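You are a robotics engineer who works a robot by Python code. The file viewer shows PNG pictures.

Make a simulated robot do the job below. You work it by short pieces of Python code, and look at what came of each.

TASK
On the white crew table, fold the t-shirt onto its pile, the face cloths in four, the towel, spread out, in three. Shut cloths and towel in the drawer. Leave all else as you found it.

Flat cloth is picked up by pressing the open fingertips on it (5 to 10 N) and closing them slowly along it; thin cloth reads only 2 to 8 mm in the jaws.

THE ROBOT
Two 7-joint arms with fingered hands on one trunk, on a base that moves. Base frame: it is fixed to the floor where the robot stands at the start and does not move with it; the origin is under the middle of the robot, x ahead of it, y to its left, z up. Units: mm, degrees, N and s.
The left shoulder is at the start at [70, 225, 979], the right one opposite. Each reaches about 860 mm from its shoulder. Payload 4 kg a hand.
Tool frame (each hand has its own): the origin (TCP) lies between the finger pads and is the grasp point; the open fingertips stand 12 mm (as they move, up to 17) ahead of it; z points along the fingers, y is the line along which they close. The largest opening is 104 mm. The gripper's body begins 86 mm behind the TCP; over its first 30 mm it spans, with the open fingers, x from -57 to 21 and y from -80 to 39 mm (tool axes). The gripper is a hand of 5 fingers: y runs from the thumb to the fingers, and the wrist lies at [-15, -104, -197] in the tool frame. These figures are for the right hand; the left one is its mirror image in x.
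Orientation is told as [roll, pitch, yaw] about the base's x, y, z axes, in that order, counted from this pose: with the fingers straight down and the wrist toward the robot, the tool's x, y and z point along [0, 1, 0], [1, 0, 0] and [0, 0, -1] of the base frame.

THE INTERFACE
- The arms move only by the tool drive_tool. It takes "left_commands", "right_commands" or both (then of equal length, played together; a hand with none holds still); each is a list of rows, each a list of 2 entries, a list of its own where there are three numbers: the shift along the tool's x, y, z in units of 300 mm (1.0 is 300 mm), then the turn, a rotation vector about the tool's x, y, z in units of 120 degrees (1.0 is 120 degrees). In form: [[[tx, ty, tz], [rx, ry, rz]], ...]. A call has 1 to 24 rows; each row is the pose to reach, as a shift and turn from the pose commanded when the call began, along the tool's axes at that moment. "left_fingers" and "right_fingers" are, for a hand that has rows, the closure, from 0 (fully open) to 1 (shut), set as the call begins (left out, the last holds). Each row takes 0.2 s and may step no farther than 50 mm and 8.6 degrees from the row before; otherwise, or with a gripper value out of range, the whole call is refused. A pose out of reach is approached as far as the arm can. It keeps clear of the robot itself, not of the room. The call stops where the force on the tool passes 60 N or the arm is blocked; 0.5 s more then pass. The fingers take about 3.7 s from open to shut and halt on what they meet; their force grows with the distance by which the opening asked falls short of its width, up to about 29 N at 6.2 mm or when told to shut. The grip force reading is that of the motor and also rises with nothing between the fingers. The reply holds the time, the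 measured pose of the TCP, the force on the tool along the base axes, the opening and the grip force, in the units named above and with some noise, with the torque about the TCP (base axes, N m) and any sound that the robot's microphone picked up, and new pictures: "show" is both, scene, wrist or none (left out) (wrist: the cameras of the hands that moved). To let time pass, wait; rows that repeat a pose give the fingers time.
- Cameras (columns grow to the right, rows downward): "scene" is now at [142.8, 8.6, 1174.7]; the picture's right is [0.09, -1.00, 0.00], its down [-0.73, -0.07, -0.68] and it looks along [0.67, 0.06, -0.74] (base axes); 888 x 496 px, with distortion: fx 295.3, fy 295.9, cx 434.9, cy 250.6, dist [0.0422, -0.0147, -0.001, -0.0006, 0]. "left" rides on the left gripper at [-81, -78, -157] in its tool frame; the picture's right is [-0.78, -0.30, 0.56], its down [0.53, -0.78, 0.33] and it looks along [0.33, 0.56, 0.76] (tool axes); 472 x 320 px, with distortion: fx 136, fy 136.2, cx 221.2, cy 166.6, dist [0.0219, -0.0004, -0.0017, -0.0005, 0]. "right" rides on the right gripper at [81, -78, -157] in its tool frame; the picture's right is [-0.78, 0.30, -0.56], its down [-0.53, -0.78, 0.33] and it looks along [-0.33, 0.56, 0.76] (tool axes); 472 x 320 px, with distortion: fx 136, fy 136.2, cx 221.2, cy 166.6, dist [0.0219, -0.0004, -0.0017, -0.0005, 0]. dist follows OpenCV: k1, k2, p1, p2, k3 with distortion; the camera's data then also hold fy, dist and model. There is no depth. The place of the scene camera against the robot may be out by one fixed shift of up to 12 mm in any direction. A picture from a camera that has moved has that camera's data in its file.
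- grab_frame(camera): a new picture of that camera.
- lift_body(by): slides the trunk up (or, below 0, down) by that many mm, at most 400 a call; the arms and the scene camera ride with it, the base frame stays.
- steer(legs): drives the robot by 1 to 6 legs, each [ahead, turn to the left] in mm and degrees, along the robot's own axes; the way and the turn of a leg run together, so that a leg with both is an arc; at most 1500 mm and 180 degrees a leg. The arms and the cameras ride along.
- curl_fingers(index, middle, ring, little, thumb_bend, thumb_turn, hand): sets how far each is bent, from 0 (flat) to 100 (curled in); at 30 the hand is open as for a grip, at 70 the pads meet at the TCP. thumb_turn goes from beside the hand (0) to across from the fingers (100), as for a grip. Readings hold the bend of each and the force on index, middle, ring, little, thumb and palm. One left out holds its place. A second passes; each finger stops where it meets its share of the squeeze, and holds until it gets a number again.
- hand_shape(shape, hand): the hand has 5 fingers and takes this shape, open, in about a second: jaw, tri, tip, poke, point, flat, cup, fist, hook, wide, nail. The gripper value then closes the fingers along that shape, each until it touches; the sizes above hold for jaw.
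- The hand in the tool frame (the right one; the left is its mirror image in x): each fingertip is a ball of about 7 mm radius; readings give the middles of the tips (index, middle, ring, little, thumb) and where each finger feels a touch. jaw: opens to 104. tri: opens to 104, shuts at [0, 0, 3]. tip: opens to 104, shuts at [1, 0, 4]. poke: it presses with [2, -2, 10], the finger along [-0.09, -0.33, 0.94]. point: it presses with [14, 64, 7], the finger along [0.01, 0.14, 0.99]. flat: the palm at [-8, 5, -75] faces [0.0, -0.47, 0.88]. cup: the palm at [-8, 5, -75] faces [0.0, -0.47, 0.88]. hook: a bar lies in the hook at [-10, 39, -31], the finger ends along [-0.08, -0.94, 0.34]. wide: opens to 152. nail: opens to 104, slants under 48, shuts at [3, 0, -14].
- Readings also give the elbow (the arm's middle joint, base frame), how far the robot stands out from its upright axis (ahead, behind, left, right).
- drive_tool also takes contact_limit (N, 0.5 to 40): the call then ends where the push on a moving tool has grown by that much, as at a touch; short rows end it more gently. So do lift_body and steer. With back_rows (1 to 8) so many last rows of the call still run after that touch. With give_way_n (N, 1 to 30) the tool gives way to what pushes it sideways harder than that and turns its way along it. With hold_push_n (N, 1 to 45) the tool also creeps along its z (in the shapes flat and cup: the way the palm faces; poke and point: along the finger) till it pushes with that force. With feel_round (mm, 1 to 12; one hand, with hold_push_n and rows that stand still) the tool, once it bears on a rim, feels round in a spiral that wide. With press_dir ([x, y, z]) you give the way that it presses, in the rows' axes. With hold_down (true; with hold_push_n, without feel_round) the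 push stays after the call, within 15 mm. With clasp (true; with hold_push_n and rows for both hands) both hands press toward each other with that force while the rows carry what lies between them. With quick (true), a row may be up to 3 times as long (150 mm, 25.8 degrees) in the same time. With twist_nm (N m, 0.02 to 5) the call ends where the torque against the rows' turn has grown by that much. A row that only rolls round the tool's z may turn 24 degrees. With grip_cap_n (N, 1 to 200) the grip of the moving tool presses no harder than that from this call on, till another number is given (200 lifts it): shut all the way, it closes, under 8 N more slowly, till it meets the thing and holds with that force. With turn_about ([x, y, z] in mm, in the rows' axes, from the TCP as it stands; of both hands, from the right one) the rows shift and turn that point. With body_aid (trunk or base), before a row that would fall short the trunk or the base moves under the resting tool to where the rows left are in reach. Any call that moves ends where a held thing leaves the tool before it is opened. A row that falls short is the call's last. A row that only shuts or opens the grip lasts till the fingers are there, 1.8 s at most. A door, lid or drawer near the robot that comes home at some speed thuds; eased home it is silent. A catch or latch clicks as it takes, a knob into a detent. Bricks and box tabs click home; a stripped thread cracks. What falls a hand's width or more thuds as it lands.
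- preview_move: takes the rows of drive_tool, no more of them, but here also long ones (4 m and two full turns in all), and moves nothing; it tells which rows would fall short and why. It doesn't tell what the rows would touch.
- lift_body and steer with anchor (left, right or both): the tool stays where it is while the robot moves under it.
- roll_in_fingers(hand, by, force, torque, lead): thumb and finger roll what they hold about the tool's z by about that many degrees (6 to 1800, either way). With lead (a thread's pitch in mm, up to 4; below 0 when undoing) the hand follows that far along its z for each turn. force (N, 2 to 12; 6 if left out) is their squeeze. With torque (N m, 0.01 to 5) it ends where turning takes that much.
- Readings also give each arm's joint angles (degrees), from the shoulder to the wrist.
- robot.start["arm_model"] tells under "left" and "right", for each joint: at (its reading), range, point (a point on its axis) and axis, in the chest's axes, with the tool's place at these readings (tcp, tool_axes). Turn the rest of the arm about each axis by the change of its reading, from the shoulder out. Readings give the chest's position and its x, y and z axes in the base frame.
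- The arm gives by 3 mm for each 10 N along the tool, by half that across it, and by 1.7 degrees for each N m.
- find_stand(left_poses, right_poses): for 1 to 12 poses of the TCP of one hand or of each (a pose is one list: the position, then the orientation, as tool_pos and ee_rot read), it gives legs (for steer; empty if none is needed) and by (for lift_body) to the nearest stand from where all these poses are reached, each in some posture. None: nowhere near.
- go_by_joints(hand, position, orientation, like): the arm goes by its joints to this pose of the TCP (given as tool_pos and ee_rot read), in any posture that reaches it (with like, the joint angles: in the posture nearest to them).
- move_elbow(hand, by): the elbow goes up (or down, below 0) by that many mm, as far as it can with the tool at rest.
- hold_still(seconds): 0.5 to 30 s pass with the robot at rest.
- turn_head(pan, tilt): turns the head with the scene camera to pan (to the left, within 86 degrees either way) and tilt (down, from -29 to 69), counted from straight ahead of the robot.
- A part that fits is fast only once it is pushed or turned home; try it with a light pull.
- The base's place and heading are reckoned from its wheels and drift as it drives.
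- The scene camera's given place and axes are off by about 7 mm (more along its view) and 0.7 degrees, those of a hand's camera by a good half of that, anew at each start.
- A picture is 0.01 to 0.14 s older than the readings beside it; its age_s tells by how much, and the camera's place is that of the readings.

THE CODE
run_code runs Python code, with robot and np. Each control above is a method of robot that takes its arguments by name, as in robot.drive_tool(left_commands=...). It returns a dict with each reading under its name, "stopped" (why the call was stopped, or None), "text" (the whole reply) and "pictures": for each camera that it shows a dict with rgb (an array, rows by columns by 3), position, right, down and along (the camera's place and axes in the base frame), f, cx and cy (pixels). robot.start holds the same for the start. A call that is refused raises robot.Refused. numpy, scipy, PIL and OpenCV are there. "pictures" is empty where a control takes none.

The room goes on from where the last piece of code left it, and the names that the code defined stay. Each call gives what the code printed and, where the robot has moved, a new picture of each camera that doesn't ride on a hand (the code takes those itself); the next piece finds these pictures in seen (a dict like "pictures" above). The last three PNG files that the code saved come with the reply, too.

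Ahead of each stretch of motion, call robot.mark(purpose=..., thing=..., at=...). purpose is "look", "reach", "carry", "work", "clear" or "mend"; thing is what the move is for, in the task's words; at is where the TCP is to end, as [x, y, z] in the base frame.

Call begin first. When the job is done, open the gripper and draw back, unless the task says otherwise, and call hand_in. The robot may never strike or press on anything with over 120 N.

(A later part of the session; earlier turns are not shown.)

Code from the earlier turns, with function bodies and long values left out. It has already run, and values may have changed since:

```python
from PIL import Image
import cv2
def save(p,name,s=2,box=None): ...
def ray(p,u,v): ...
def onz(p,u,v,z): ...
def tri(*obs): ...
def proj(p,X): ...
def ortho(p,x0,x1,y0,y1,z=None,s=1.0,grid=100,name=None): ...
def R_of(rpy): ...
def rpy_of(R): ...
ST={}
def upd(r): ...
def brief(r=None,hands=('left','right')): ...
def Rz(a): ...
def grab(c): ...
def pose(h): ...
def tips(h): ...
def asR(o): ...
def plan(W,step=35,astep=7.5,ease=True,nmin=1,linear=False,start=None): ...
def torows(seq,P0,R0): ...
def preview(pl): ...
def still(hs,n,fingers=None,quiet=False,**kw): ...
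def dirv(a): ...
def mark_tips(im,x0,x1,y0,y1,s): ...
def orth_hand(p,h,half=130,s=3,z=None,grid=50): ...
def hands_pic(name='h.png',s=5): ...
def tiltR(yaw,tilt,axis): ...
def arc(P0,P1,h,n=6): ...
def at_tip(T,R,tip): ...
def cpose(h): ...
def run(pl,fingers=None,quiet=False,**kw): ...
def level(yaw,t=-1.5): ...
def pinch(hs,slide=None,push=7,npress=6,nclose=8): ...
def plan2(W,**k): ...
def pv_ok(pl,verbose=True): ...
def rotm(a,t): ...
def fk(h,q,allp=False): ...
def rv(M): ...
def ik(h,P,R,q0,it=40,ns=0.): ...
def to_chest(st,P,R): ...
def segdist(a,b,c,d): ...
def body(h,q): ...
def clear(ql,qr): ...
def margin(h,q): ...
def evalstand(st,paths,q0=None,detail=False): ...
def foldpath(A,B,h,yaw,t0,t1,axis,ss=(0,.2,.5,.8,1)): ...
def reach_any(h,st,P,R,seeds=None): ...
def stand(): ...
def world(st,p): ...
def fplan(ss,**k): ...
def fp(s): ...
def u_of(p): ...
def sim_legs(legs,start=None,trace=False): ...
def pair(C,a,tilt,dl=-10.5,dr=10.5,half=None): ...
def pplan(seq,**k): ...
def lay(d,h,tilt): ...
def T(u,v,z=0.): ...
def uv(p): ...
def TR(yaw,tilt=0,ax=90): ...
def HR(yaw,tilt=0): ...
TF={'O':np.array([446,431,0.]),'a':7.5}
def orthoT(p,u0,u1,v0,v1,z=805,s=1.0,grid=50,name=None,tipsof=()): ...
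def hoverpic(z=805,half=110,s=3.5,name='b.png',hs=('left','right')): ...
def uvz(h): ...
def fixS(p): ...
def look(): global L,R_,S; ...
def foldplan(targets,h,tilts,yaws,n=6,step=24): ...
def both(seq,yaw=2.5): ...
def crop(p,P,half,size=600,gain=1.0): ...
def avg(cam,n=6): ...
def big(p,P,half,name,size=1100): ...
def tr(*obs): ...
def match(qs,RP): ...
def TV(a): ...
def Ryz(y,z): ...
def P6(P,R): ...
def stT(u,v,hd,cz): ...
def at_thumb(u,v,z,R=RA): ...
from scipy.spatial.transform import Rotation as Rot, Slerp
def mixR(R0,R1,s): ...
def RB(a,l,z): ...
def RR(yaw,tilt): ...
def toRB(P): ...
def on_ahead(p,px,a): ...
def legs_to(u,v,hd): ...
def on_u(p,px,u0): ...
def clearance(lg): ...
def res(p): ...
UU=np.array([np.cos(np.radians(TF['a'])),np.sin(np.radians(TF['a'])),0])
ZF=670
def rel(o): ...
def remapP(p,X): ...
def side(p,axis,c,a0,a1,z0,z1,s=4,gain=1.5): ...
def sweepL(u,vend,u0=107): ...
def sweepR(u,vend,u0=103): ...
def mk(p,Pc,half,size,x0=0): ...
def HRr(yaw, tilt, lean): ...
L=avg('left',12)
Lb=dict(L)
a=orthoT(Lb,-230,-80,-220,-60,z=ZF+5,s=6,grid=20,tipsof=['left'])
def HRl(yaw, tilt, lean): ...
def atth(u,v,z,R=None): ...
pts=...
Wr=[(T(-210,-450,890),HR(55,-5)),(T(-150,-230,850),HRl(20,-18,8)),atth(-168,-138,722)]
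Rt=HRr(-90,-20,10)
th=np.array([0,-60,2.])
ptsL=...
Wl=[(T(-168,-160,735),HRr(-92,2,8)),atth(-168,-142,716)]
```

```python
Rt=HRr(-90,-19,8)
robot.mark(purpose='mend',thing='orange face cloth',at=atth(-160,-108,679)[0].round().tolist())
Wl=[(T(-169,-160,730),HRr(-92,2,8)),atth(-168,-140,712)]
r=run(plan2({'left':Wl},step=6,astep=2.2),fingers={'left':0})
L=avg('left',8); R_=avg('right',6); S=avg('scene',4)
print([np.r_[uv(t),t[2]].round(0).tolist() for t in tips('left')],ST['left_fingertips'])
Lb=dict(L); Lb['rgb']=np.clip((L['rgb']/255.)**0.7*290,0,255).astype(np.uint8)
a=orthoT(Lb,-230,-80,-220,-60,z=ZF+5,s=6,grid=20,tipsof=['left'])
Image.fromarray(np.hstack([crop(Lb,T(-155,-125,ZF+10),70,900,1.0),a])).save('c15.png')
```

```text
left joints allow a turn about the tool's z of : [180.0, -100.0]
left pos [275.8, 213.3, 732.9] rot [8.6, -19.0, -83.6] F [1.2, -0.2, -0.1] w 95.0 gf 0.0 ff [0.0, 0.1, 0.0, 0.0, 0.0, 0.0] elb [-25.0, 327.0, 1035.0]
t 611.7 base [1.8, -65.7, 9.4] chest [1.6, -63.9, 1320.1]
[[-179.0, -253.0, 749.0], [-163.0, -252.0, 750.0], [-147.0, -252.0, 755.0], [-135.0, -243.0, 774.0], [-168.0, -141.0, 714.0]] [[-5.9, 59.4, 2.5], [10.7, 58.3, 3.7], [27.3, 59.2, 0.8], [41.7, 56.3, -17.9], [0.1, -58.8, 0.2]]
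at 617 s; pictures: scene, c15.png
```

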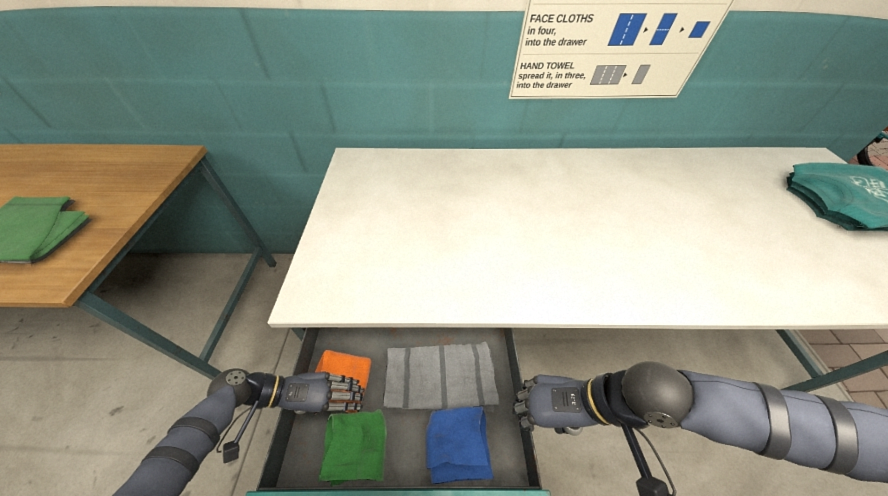

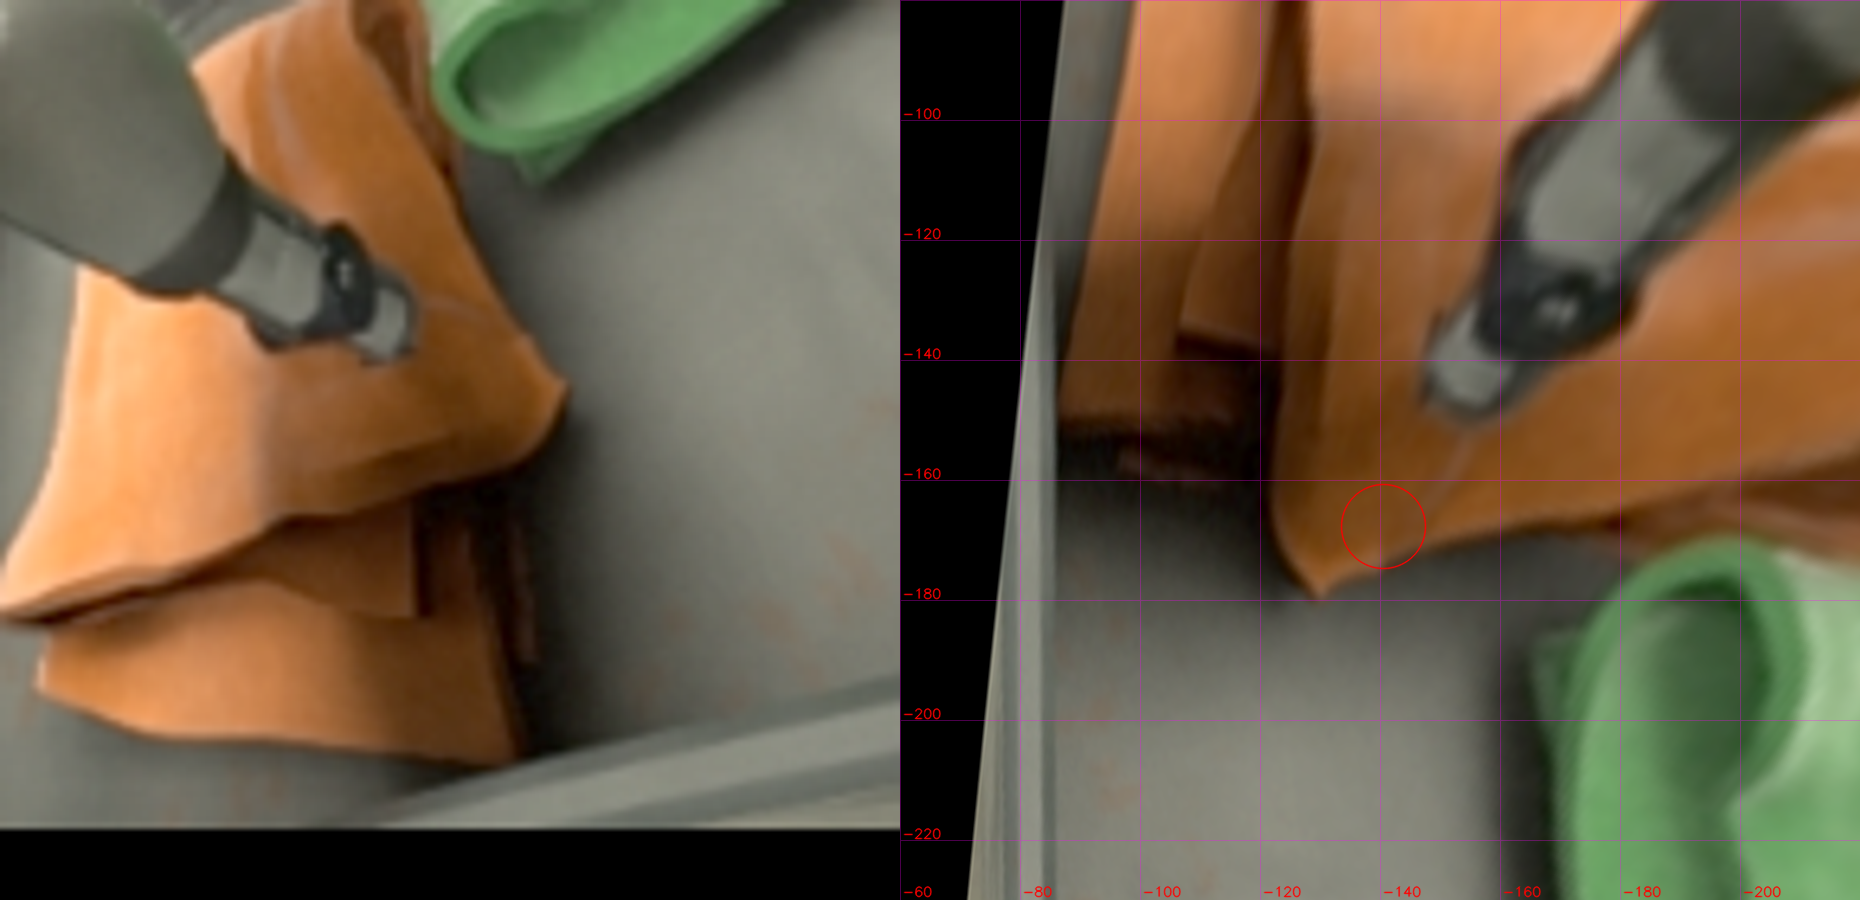

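```python
th=np.array([0,-58.8,0.2])
r=run(plan2({'left':[atth(-169,-133,692),atth(-170,-132,678.5)]},step=9),quiet=True)
print(ST['left_force'],[np.r_[uv(t),t[2]].round(0).tolist() for t in tips('left')][4],ST['left_finger forces'])
r=run(plan2({'left':[atth(-167,-116,678),atth(-164,-106,678.5)]},step=5))
print([np.r_[uv(t),t[2]].round(0).tolist() for t in tips('left')][4])
L=avg('left',8); R_=avg('right',6); S=avg('scene',4)
Lb=dict(L); Lb['rgb']=np.clip((L['rgb']/255.)**0.7*290,0,255).astype(np.uint8)
Image.fromarray(np.hstack([crop(Lb,T(-155,-125,ZF+10),80,900,1.0),crop(R_,T(-130,-150,ZF+15),32,900,1.1)])).save('c16.png')
```

```text
[1.7, -1.2, 1.1] [-171.0, -132.0, 679.0] [0.0, 0.0, 0.0, 0.1, 0.0, 0.0]
   left joints allow a turn about the tool's z of : [180.0, -110.0]
left pos [274.0, 248.1, 697.5] rot [8.1, -18.8, -83.5] F [0.9, -0.5, -0.4] w 91.5 gf 0.0 ff [0.1, 0.1, 0.0, 0.0, 0.0, 0.0] elb [3.0, 329.0, 1032.0]
t 622.5 base [1.8, -65.7, 9.4] chest [1.6, -64.1, 1320.1]
[-165.0, -111.0, 678.0]
at 628 s; pictures: scene, c16.png
```

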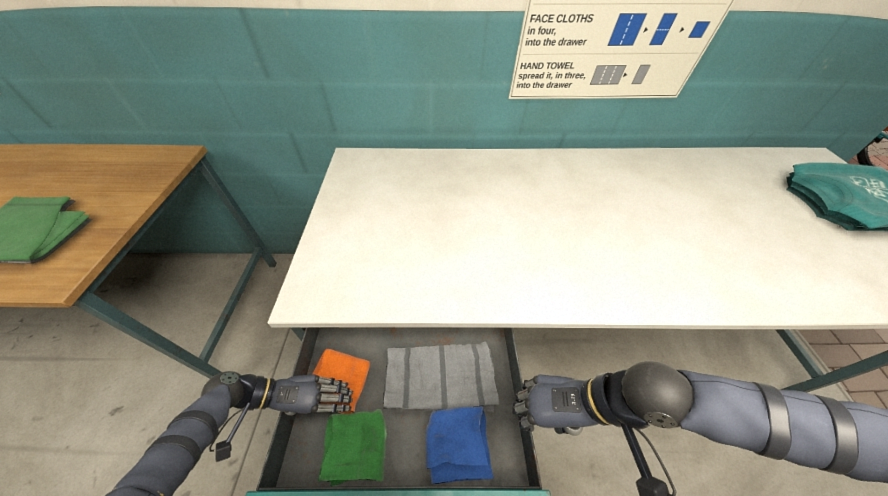

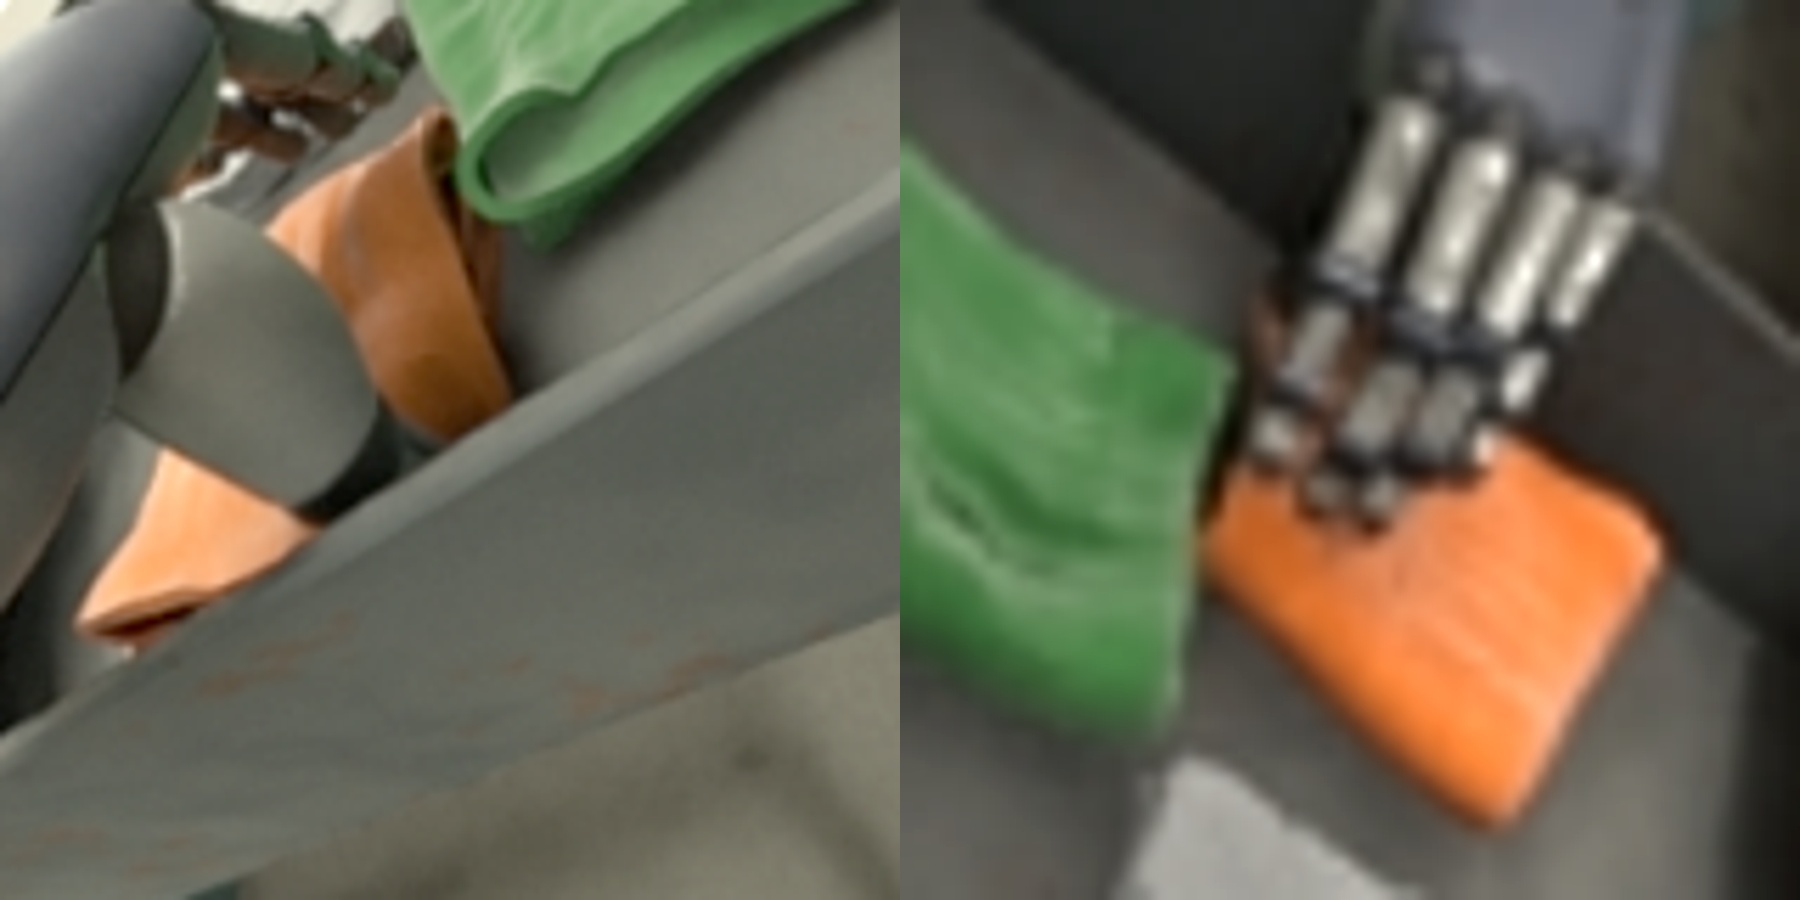

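```python
robot.mark(purpose='clear',thing='orange face cloth',at=T(-300,-190,860).round().tolist())
r=run(plan2({'left':[atth(-164,-110,690),atth(-165,-118,730)]},step=12),quiet=True)
r=run(plan2({'left':[(T(-220,-180,820),HRr(-80,-14,4)),(T(-300,-170,860),HR(-62,-8))]},step=28),fingers={'left':0.66})
S=avg('scene',8); R_=avg('right',6); L=avg('left',6)
orthoT(S,-360,30,-680,-40,z=ZF+10,s=2.2,name='o2.png')
Po=T(-115,-165,ZF+10)
Image.fromarray(np.hstack([crop(S,Po,45,650,1.1),crop(L,Po,50,650,1.2),crop(R_,Po,30,650,1.1)])).save('c17.png')
```

```text
left joints allow a turn about the tool's z of : [210.0, -60.0]
left pos [144.0, 218.2, 860.2] rot [0.0, -8.1, -52.8] F [0.2, -0.6, -0.8] w 36.3 gf 0.0 ff [0.0, 0.0, 0.0, 0.1, 0.1, 0.1] elb [-212.0, 319.0, 1155.0]
t 632.0 base [1.8, -65.7, 9.4] chest [1.7, -64.0, 1319.8]
at 632 s; pictures: scene, o2.png, c17.png
```

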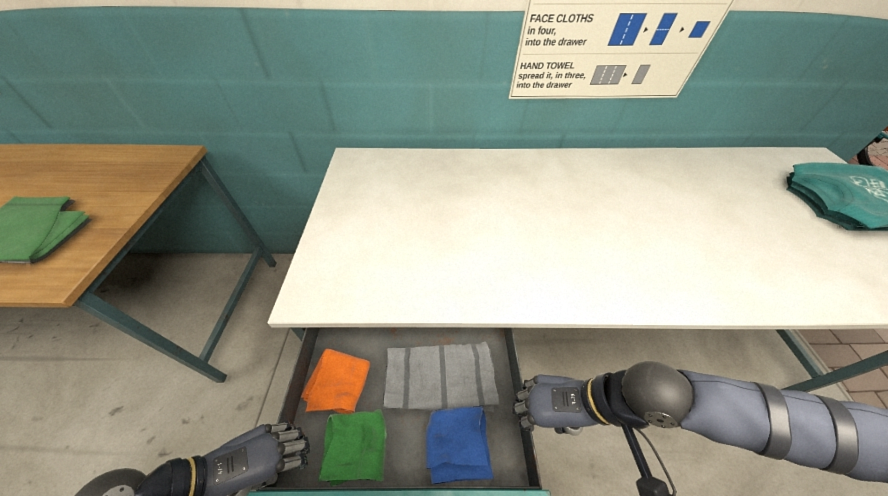

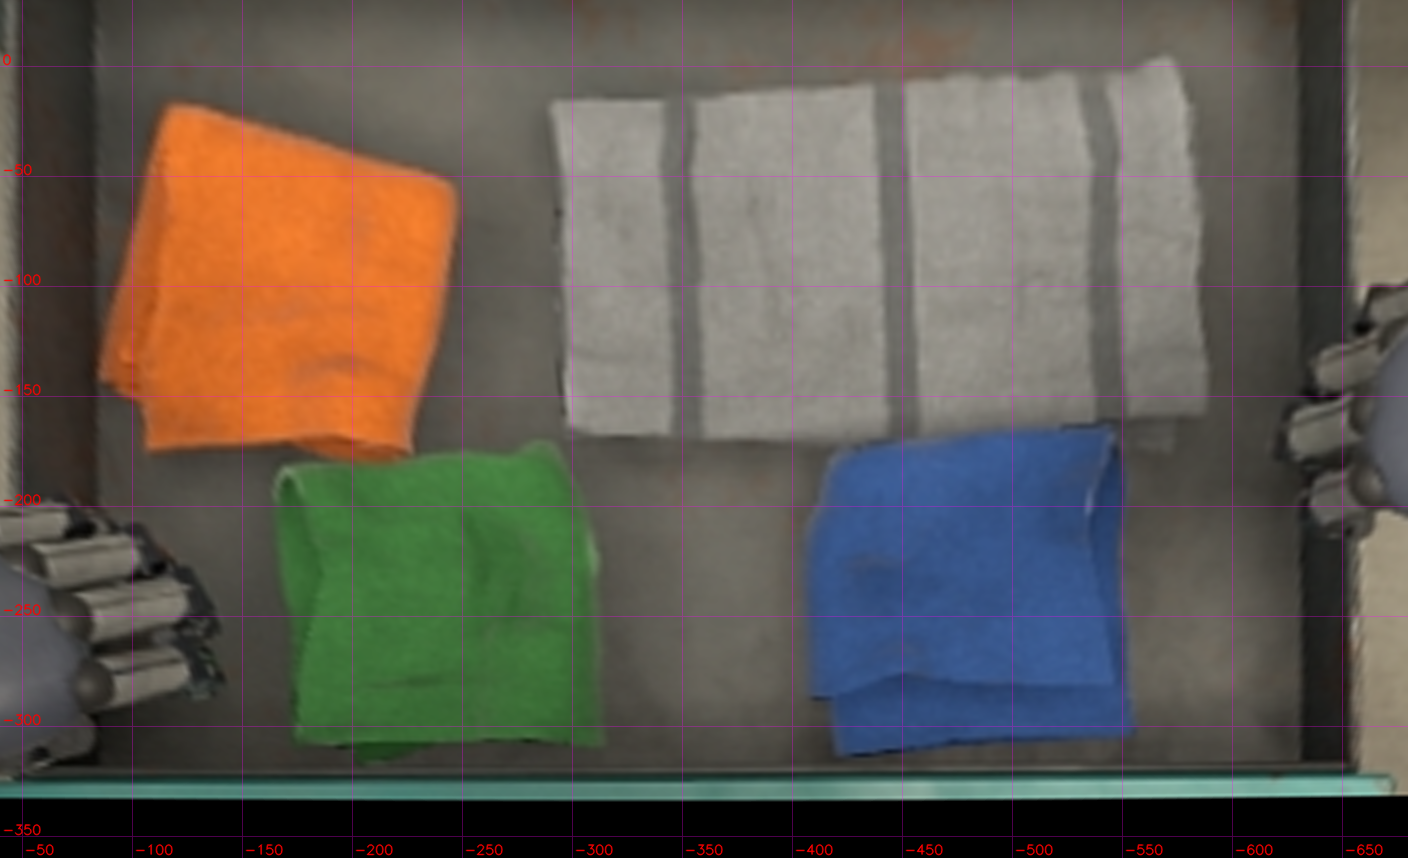

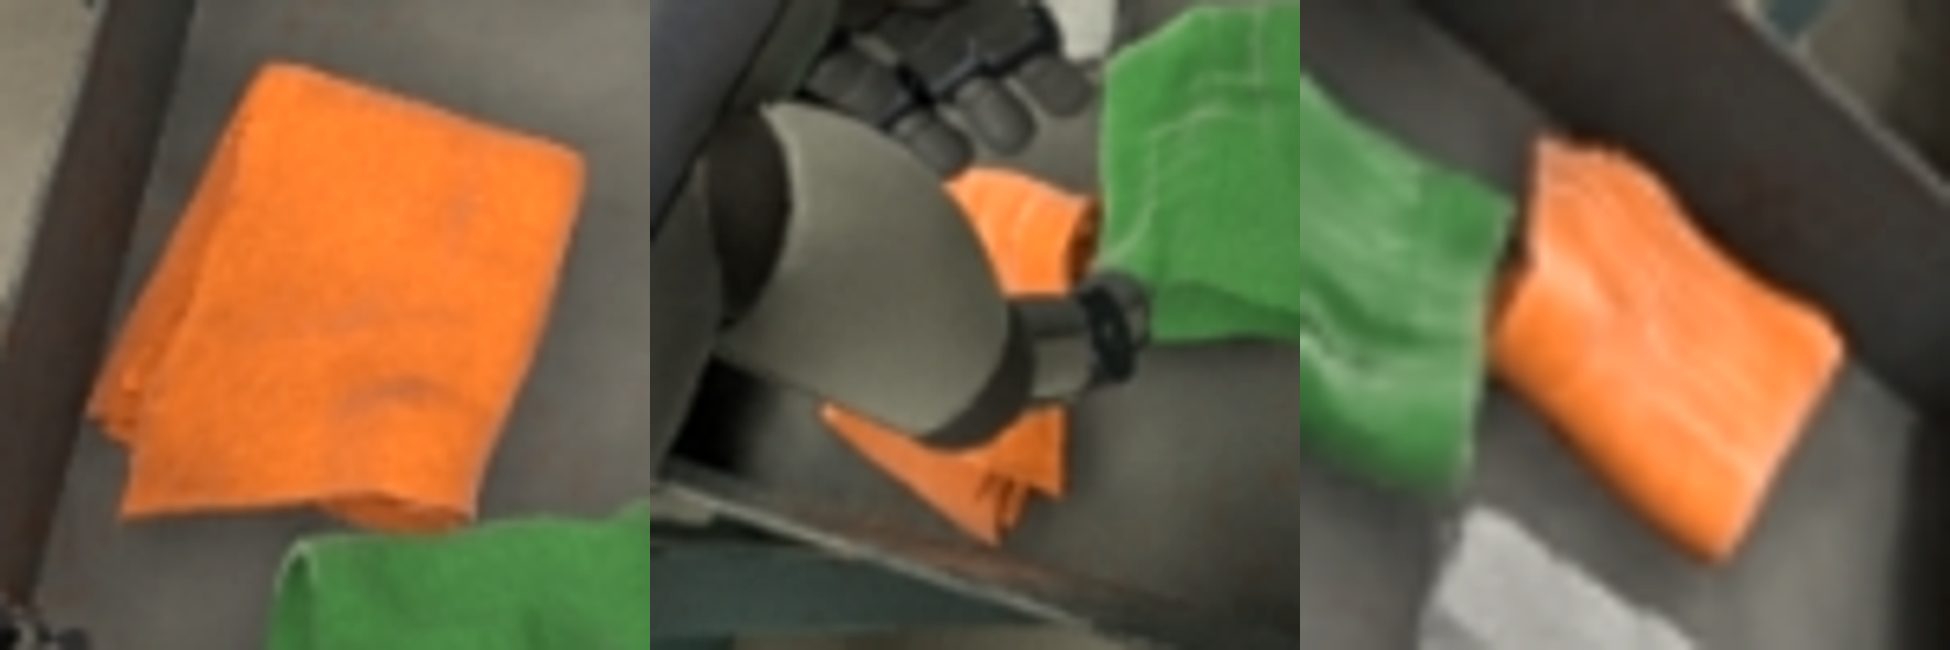

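```python
print(robot.start['chest position'])
from scipy.spatial.transform import Rotation as Rot_
def P6(P,R): return list(map(float,P))+[0.,-37.,float(TF['a']+1)]
print(robot.find_stand(left_poses=[P6(T(u,-355,711),None) for u in(-385,-200,-25)])['text'][:600])
```

```text
[0.2, 0.0, 978.9]
legs: [[0.0, -90.0], [75.0, 0.0], [0.0, 90.0]]
by: -100.0
at 632 s; pictures: scene
```

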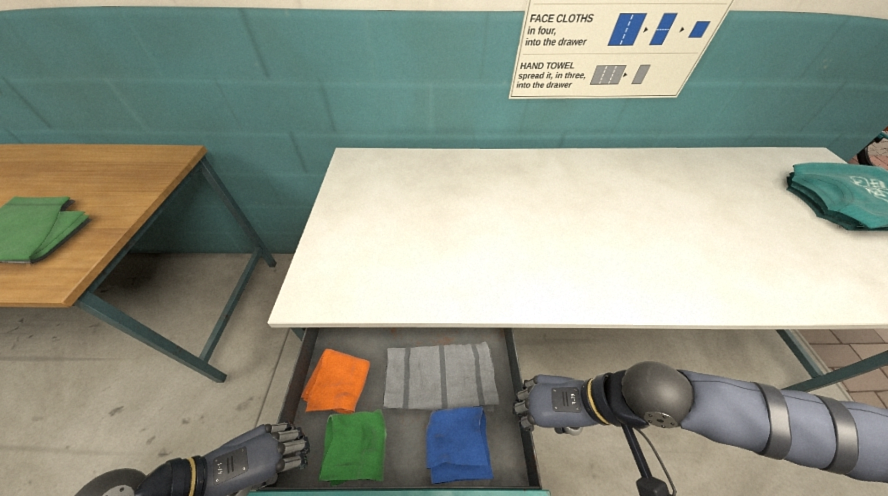

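```python
Rh=HR(0,-37)
q0={'left':ST['left_joints']} if 'left_joints' in ST else None
print([k for k in ST if 'joint' in k])
qk=[k for k in ST if 'joint' in k and k.startswith('left') and 'allow' not in k][0]
for back in (280,310,340):
    for cz in (1320,1220,1160,1100,1040):
        st=stT(-487-back,-424,0,cz)
        path=[(T(-300-back,-170,860+cz-1320),HR(-62,-8)),(T(-460,-300,790),HR(-20,-30)),(T(-415,-350,750),Rh)]+[(T(u,-350,711),Rh) for u in (-378,-300,-200,-100,-25)]
        e=evalstand(st,{'left':path},q0={'left':ST[qk]},detail=True)
        print(back,cz,e[:2] if e[0] is not None else e, None if e[0] is None else (np.round(e[2]['left'][3]),np.round(e[2]['left'][-1])))
```

```text
['left_joint angles', 'right_joint angles', "left joints allow a turn about the tool's z of", "right joints allow a turn about the tool's z of"]
280 1320 (None, ('left', 6, 24)) None
280 1220 (3, 99) (array([ -32.,   -9.,  -16.,   98., -122.,  -15.,  110.]), array([  44.,   -9.,  -31.,   11., -115.,  -25.,  142.]))
280 1160 (2, 99) (array([-38., -18., -12., 111., -95.,  -5.,  75.]), array([ 31.,  -7., -16.,  46., -72., -17.,  79.]))
280 1100 (None, ('left', 1, 26)) None
280 1040 (None, ('left', 1, 55)) None
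310 1320 (None, ('left', 6, 45)) None
310 1220 (None, ('left', 7, 48)) None
310 1160 (None, ('left', 2, 3)) None
310 1100 (None, ('left', 1, 22)) None
310 1040 (None, ('left', 1, 53)) None
340 1320 (None, ('left', 6, 108)) None
340 1220 (None, ('left', 7, 94)) None
340 1160 (None, ('left', 2, 5)) None
340 1100 (None, ('left', 1, 13)) None
340 1040 (None, ('left', 1, 48)) None
at 632 s; pictures: none, as the robot has not moved
```

```python
print(ST[qk], [j['range'] for j in robot.start['arm_model']['left']['joints']] if 'joints' in robot.start['arm_model']['left'] else robot.start['arm_model']['left'].keys())
print({k:ST[k] for k in ST if 'stands' in k or 'out' in k})
for back in (220,250,280):
    for cz in (1240,1200,1160):
      for tl in (-25,-37):
        st=stT(-487-back,-424,0,cz); Rh=HR(0,tl)
        path=[(T(-300-back,-170,860+cz-1320),HR(-62,-8)),(T(-450,-240,800),HR(-35,-15)),(T(-400,-320,775),HR(-10,tl))]+[(T(u,-335,711),Rh) for u in (-378,-300,-200)]+[(T(u,-335,711),HR(0,-37)) for u in (-100,-25)]
        e=evalstand(st,{'left':path},q0={'left':ST[qk]},detail=True)
        print(back,cz,tl,e[:2] if e[0] is not None else e, None if e[0] is None else ([round(margin('left',q)) for q in e[2]['left']],np.round(e[2]['left'][3]),np.round(e[2]['left'][-1])))
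```

```text
[-56.9, 33.8, 15.4, 126.2, -100.4, 51.2, 102.9] dict_keys(['at', 'range', 'point', 'axis', 'slides', 'tcp', 'tool_axes'])
{'stands out': [310.0, 270.0, 480.0, 600.0], "left joints allow a turn about the tool's z of": [210.0, -60.0], "right joints allow a turn about the tool's z of": [50.0, -230.0], 'left hand out of reach, approached as far as the arm can': 'row 2 (row 2: joint 4 at its end (1 is at the shoulder); short by 4.0 mm and 0.0 degrees)'}
220 1240 -25 (None, ('left', 4, 4)) None
220 1240 -37 (10, 99) ([10, 11, 21, 26, 21, 15, 16, 19], array([ -36.,    3.,  -25.,   97., -119.,  -29.,  116.]), array([  24.,   -4.,  -22.,   43., -102.,  -20.,  114.]))
220 1200 -25 (None, ('left', 3, 3)) None
220 1200 -37 (2, 99) ([10, 3, 15, 18, 9, 2, 2, 3], array([ -42.,   -5.,  -18.,  106., -128.,  -17.,  117.]), array([  19.,  -20.,   13.,   57., -148.,   -1.,  125.]))
220 1160 -25 (None, ('left', 1, 17)) None
220 1160 -37 (None, ('left', 1, 17)) None
250 1240 -25 (None, ('left', 4, 5)) None
250 1240 -37 (10, 99) ([10, 13, 23, 20, 14, 10, 13, 17], array([ -34.,   -3.,  -18.,   96., -127.,  -21.,  120.]), array([  32.,   -6.,  -24.,   29., -114.,  -22.,  130.]))
250 1200 -25 (None, ('left', 3, 4)) None
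250 1200 -37 (2, 99) ([10, 5, 18, 12, 5, 2, 2, 6], array([ -39.,  -11.,  -13.,  105., -138.,  -11.,  123.]), array([  25.,  -17.,   11.,   47., -144.,   -5.,  125.]))
250 1160 -25 (None, ('left', 1, 11)) None
250 1160 -37 (None, ('left', 1, 11)) None
280 1240 -25 (None, ('left', 3, 3)) None
280 1240 -37 (None, ('left', 7, 25)) None
280 1200 -25 (None, ('left', 3, 6)) None
280 1200 -37 (2, 99) ([10, 8, 15, 9, 2, 2, 2, 10], array([ -35.,  -14.,   -9.,  103., -140.,   -7.,  124.]), array([  34.,  -13.,    3.,   33., -139.,  -11.,  129.]))
280 1160 -25 (None, ('left', 2, 3)) None
280 1160 -37 (None, ('left', 4, 2)) None
at 632 s; pictures: none, as the robot has not moved
```

```python
robot.mark(purpose='reach',thing='drawer handle',at=T(-378,-345,711).round().tolist())
r=upd(robot.steer(legs=[[-250,0]])); 
r=upd(robot.lift_body(by=-80)); brief(r)
S=avg('scene',8); L=avg('left',6); R_=avg('right',6)
orthoT(S,-450,-250,-700,-30,z=711,s=2.4,grid=25,name='o3.png')
orthoT(S,-50,60,-900,50,z=802,s=1.8,grid=25,name='o4.png')
Ph=T(-378,-360,711)
Image.fromarray(np.hstack([crop(S,Ph,50,650,1.1),crop(L,Ph,50,650,1.2),crop(R_,Ph,50,650,1.1)])).save('c18.png')
```

```text
left pos [-106.3, 176.6, 780.7] rot [0.0, -8.1, -52.6] F [1.1, -0.3, -1.8] w 36.6 gf 0.1 ff [0.1, 0.0, 0.0, 0.1, 0.0, 0.1] elb [-462.0, 275.0, 1075.0]
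right pos [28.2, -257.9, 819.6] rot [0.0, 7.6, 89.5] F [-1.5, 0.6, -2.1] w 34.0 gf 0.1 ff [0.0, 0.0, 0.0, 0.0, 0.0, 0.0] elb [-32.0, -614.0, 1145.0]
t 635.2 base [-246.4, -108.8, 9.9] chest [-247.0, -106.4, 1239.8]
at 635 s; pictures: scene, o3.png, o4.png, c18.png
```

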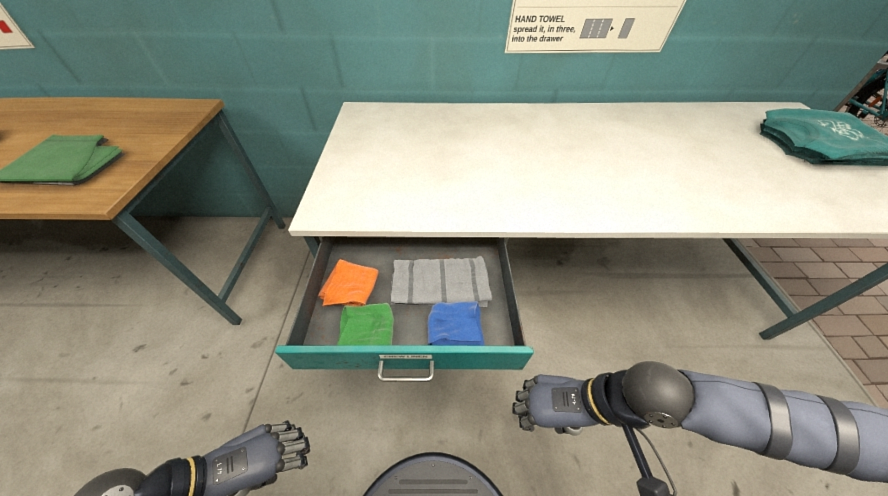

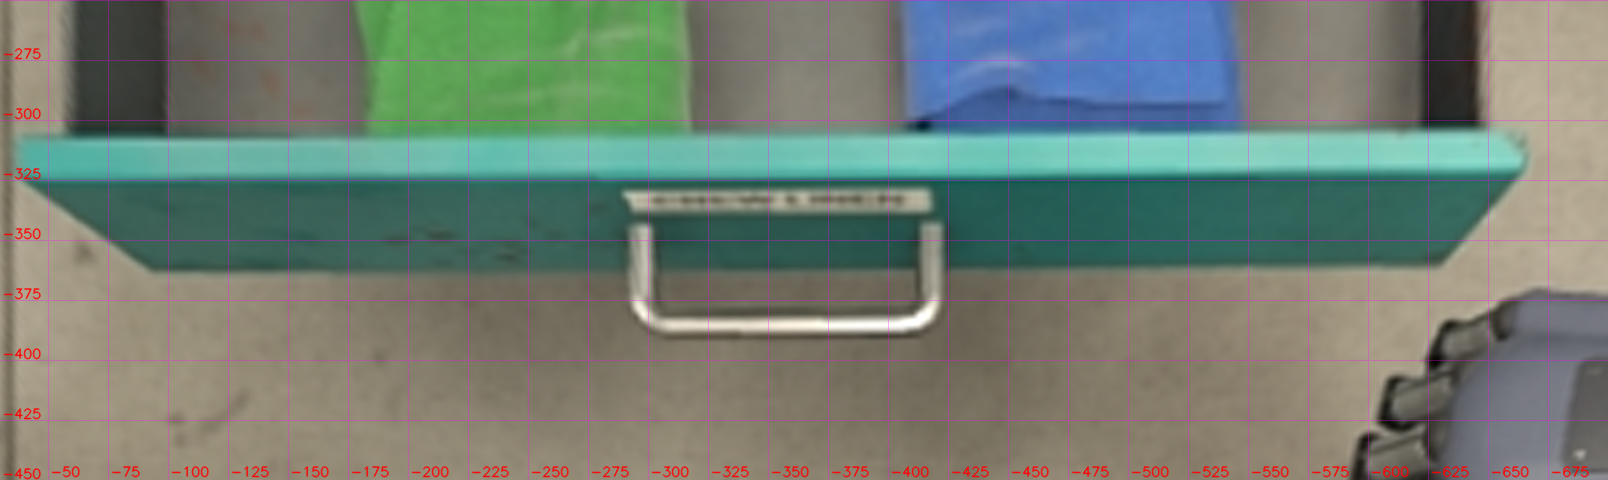

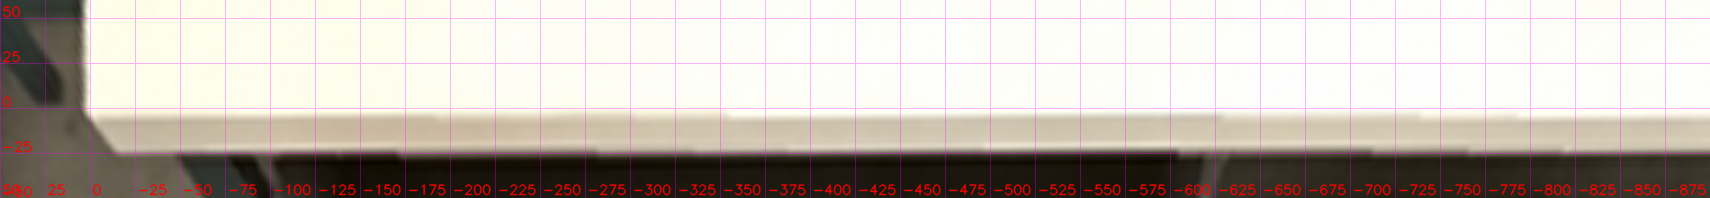

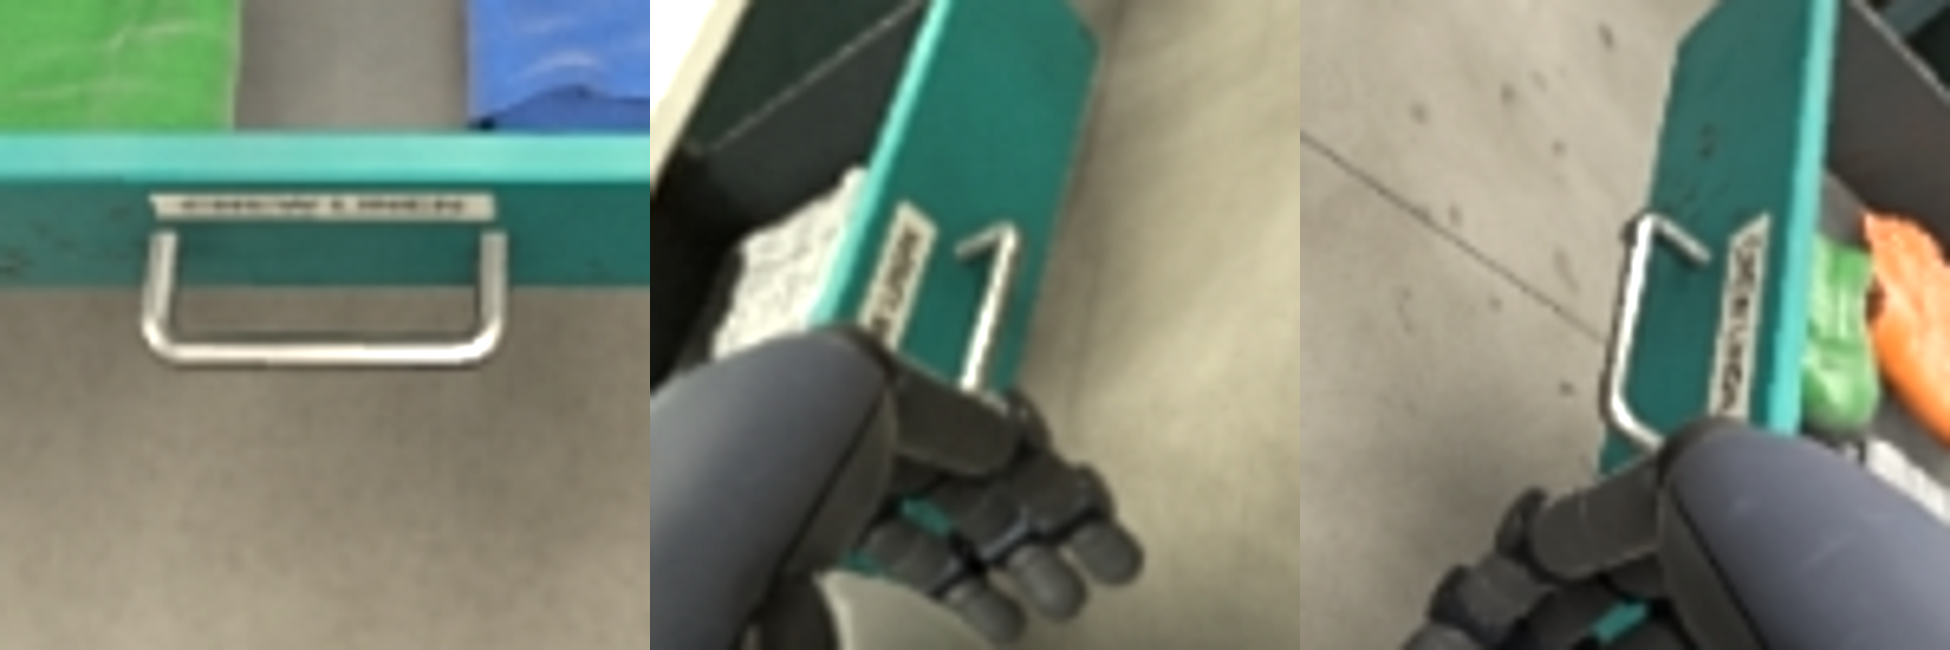

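```python
fs=mk(S,Ph,50,650); fl=mk(L,Ph,50,650,650); fr=mk(R_,Ph,50,650,1300)
print('right root',tr(fs(492,238),fl(962,248),fr(1660,443)))
print('left root',tr(fs(164,238),fr(1703,259)))
print('right bend',tr(fs(483,346),fl(1006,232),fr(1620,407)))
print('left bend',tr(fs(163,346),fr(1646,221)))
Rh=HR(0,-37); zt=Rh[:,2]
def hp(u,back=0,v=-362): return (T(u,v,711)+zt*(4-back),Rh)
Wa=[(T(-490,-255,790),HR(-32,-22)),hp(-385,60),hp(-385)]
Wb=[hp(-200),hp(-28)]
print(pv_ok(plan2({'left':Wa})),pv_ok(plan2({'left':Wa+Wb})))
```

```text
right root (array([-350.2, -416. ,  716.3]), np.float64(4.7))
left root (array([-347.7, -298.2,  717.2]), np.float64(0.1))
right bend (array([-383.5, -413.6,  717.9]), np.float64(1.8))
left bend (array([-386.4, -302.5,  717.8]), np.float64(1.1))
True True
at 635 s; pictures: scene
```

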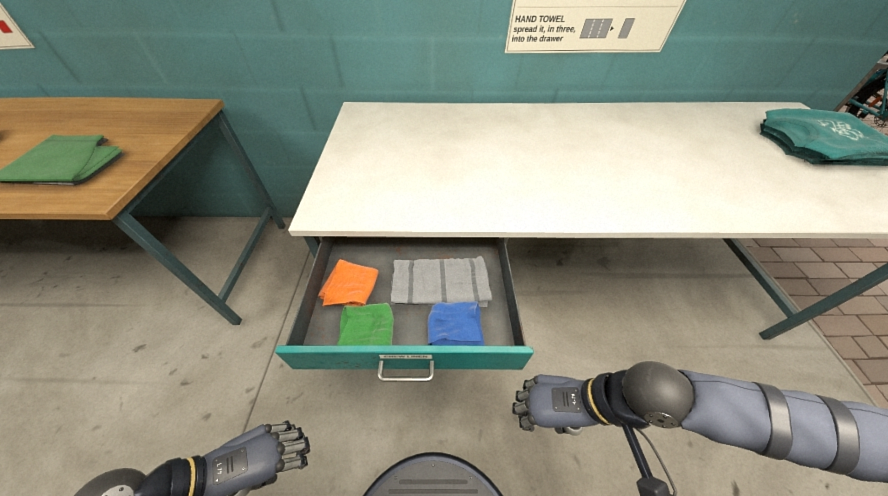

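```python
def hp(u,back=0,v=-370,z=714): return (T(u,v,z)+zt*(4-back),Rh)
r=run(plan2({'left':[(T(-490,-260,790),HR(-32,-22)),hp(-388,70),hp(-388,35)]},step=30),fingers={'left':0.68})
S=avg('scene',5); L=avg('left',6); R_=avg('right',6)
Ph=T(-388,-365,714)
def ann(p,half):
    q=dict(p); im=crop(p,Ph,half,650,1.2).copy(); c=np.array(proj(p,Ph)).ravel()[:2]
    for v in (-310,-340,-370,-400):
        x=np.array(proj(p,T(-388,v,714))).ravel()[:2]
        cv2.circle(im,(int((x[0]+.5-int(c[0]-half))*650/2/half),int((x[1]+.5-int(c[1]-half))*650/2/half)),4,(255,0,0),-1)
    return im
Image.fromarray(np.hstack([ann(S,50),ann(L,60),ann(R_,40)])).save('c19.png')
```

```text
left joints allow a turn about the tool's z of : [300.0, -20.0]
left pos [72.3, 3.7, 738.1] rot [0.3, -37.2, 9.3] F [-0.8, -1.5, -0.5] w 33.6 gf 0.1 ff [0.0, 0.0, 0.0, 0.1, 0.0, 0.0] elb [-392.0, 89.0, 962.0]
t 638.1 base [-246.4, -108.8, 9.9] chest [-246.7, -106.4, 1239.8]
at 638 s; pictures: scene, c19.png
```

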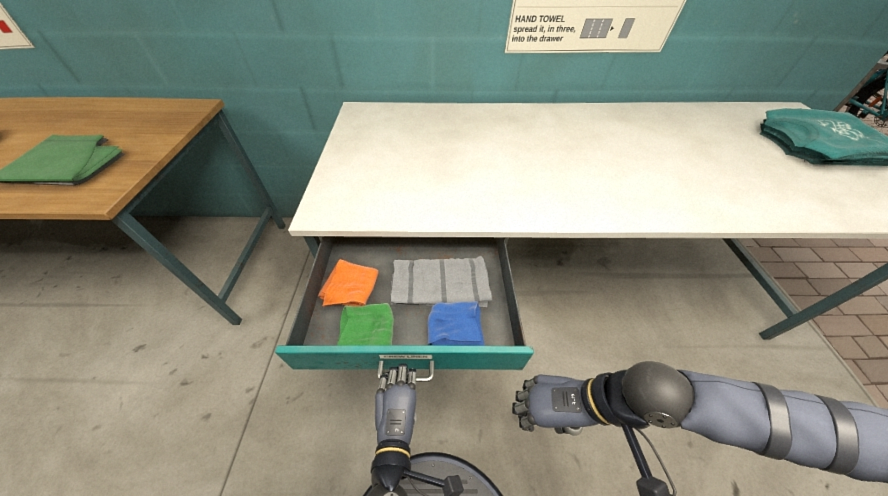

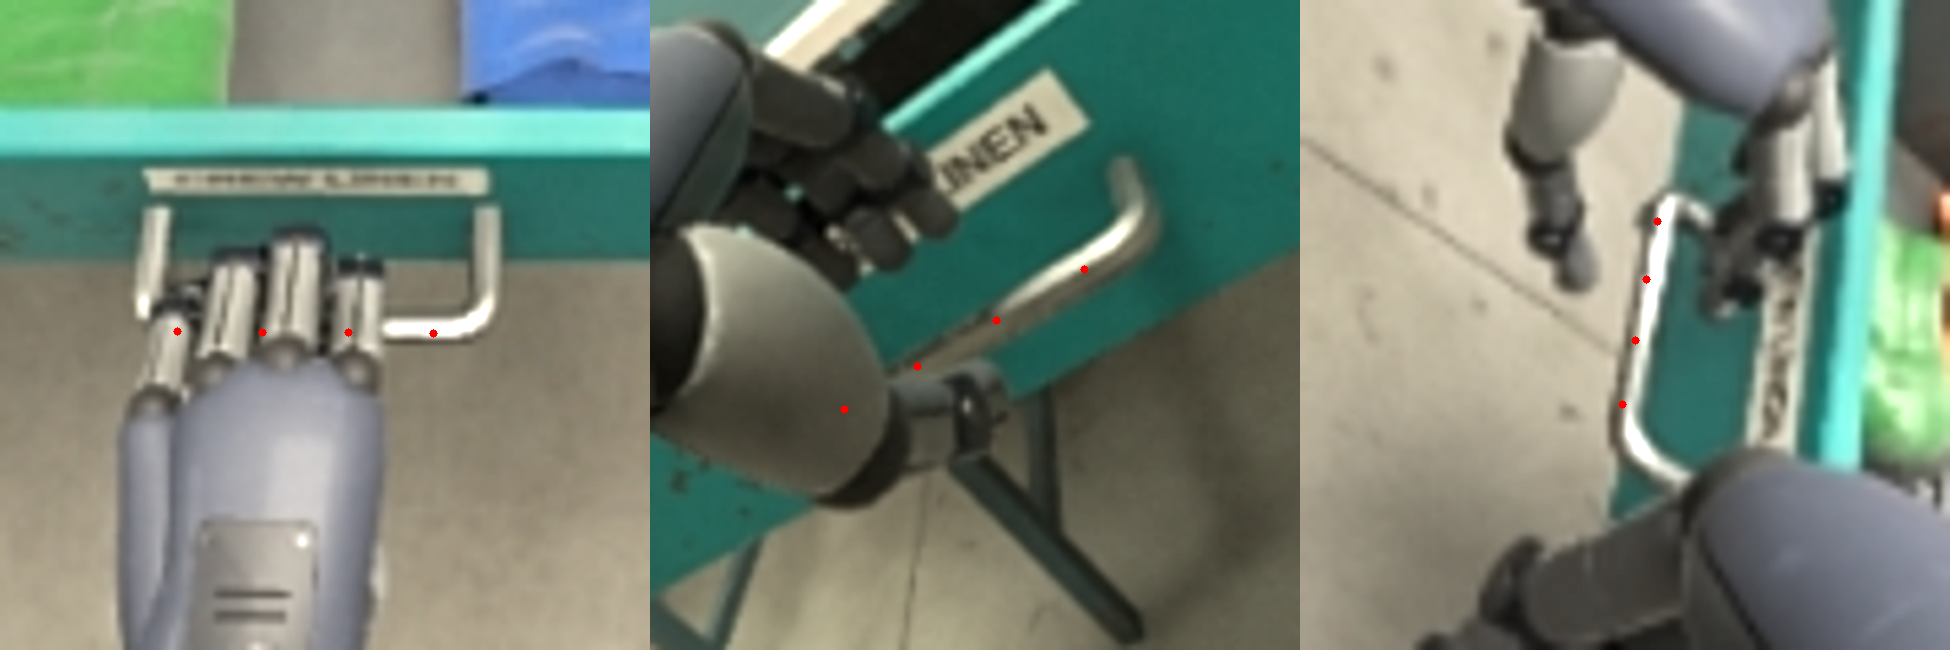

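```python
r=run(plan2({'left':[hp(-386,0,z=715)]},step=14),quiet=True)
r=still(['left'],7,fingers={'left':1})
robot.mark(purpose='work',thing='drawer',at=hp(-32,0,z=715)[0].round().tolist())
P0,R0=cpose('left')
dirD=dirv(TF['a']+0.15)
pl=plan2({'left':[(P0+dirD*30,R0),(P0+dirD*325,R0)]},step=18,linear=True)
r=run(pl,give_way_n=8)
print(uvz('left'))
S=avg('scene',3); L=avg('left',3); R_=avg('right',3)
Ph=T(-50,-365,714)
Image.fromarray(np.hstack([crop(S,Ph,110,650,1.1),crop(L,Ph,110,650,1.2),crop(R_,Ph,70,650,1.1)])).save('c20.png')
```

```text
left_mean force : [0.38, -1.24, -1.09]
   left_touch : [[-3.8, 4.3, 1.8], [10.1, 5.1, 0.9], [26.7, 5.9, -0.9], None, [0.3, -5.3, -0.1]]
   right_mean force : [-0.63, 0.41, -0.92]
   left joints allow a turn about the tool's z of : [30.0, -30.0]
left pos [94.3, 6.4, 710.1] rot [-0.2, -36.7, 9.3] F [-1.2, -2.0, -2.3] w 5.1 gf 29.1 ff [12.1, 6.3, 4.2, 0.0, 26.4, 0.0] elb [-356.0, 117.0, 941.0]
t 642.2 base [-246.4, -108.8, 9.9] chest [-246.1, -106.3, 1239.9]
   left_touch : [[-3.5, 3.5, -0.7], [10.4, 3.9, -1.1], [26.9, 4.1, -3.0], [42.2, 3.1, -8.9], [0.7, -5.1, -2.3]]
   left joints allow a turn about the tool's z of : [50.0, -10.0]
left pos [411.7, 61.5, 708.2] rot [0.1, -36.5, 9.2] F [-5.8, -0.2, -4.4] w 4.8 gf 29.6 ff [10.6, 4.4, 2.9, 2.5, 28.1, 0.0] elb [-55.0, 112.0, 952.0]
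t 646.6 base [-246.4, -108.8, 9.9] chest [-245.7, -106.0, 1239.9]
[ -61.5 -368.   708.2]
at 647 s; pictures: scene, c20.png
```

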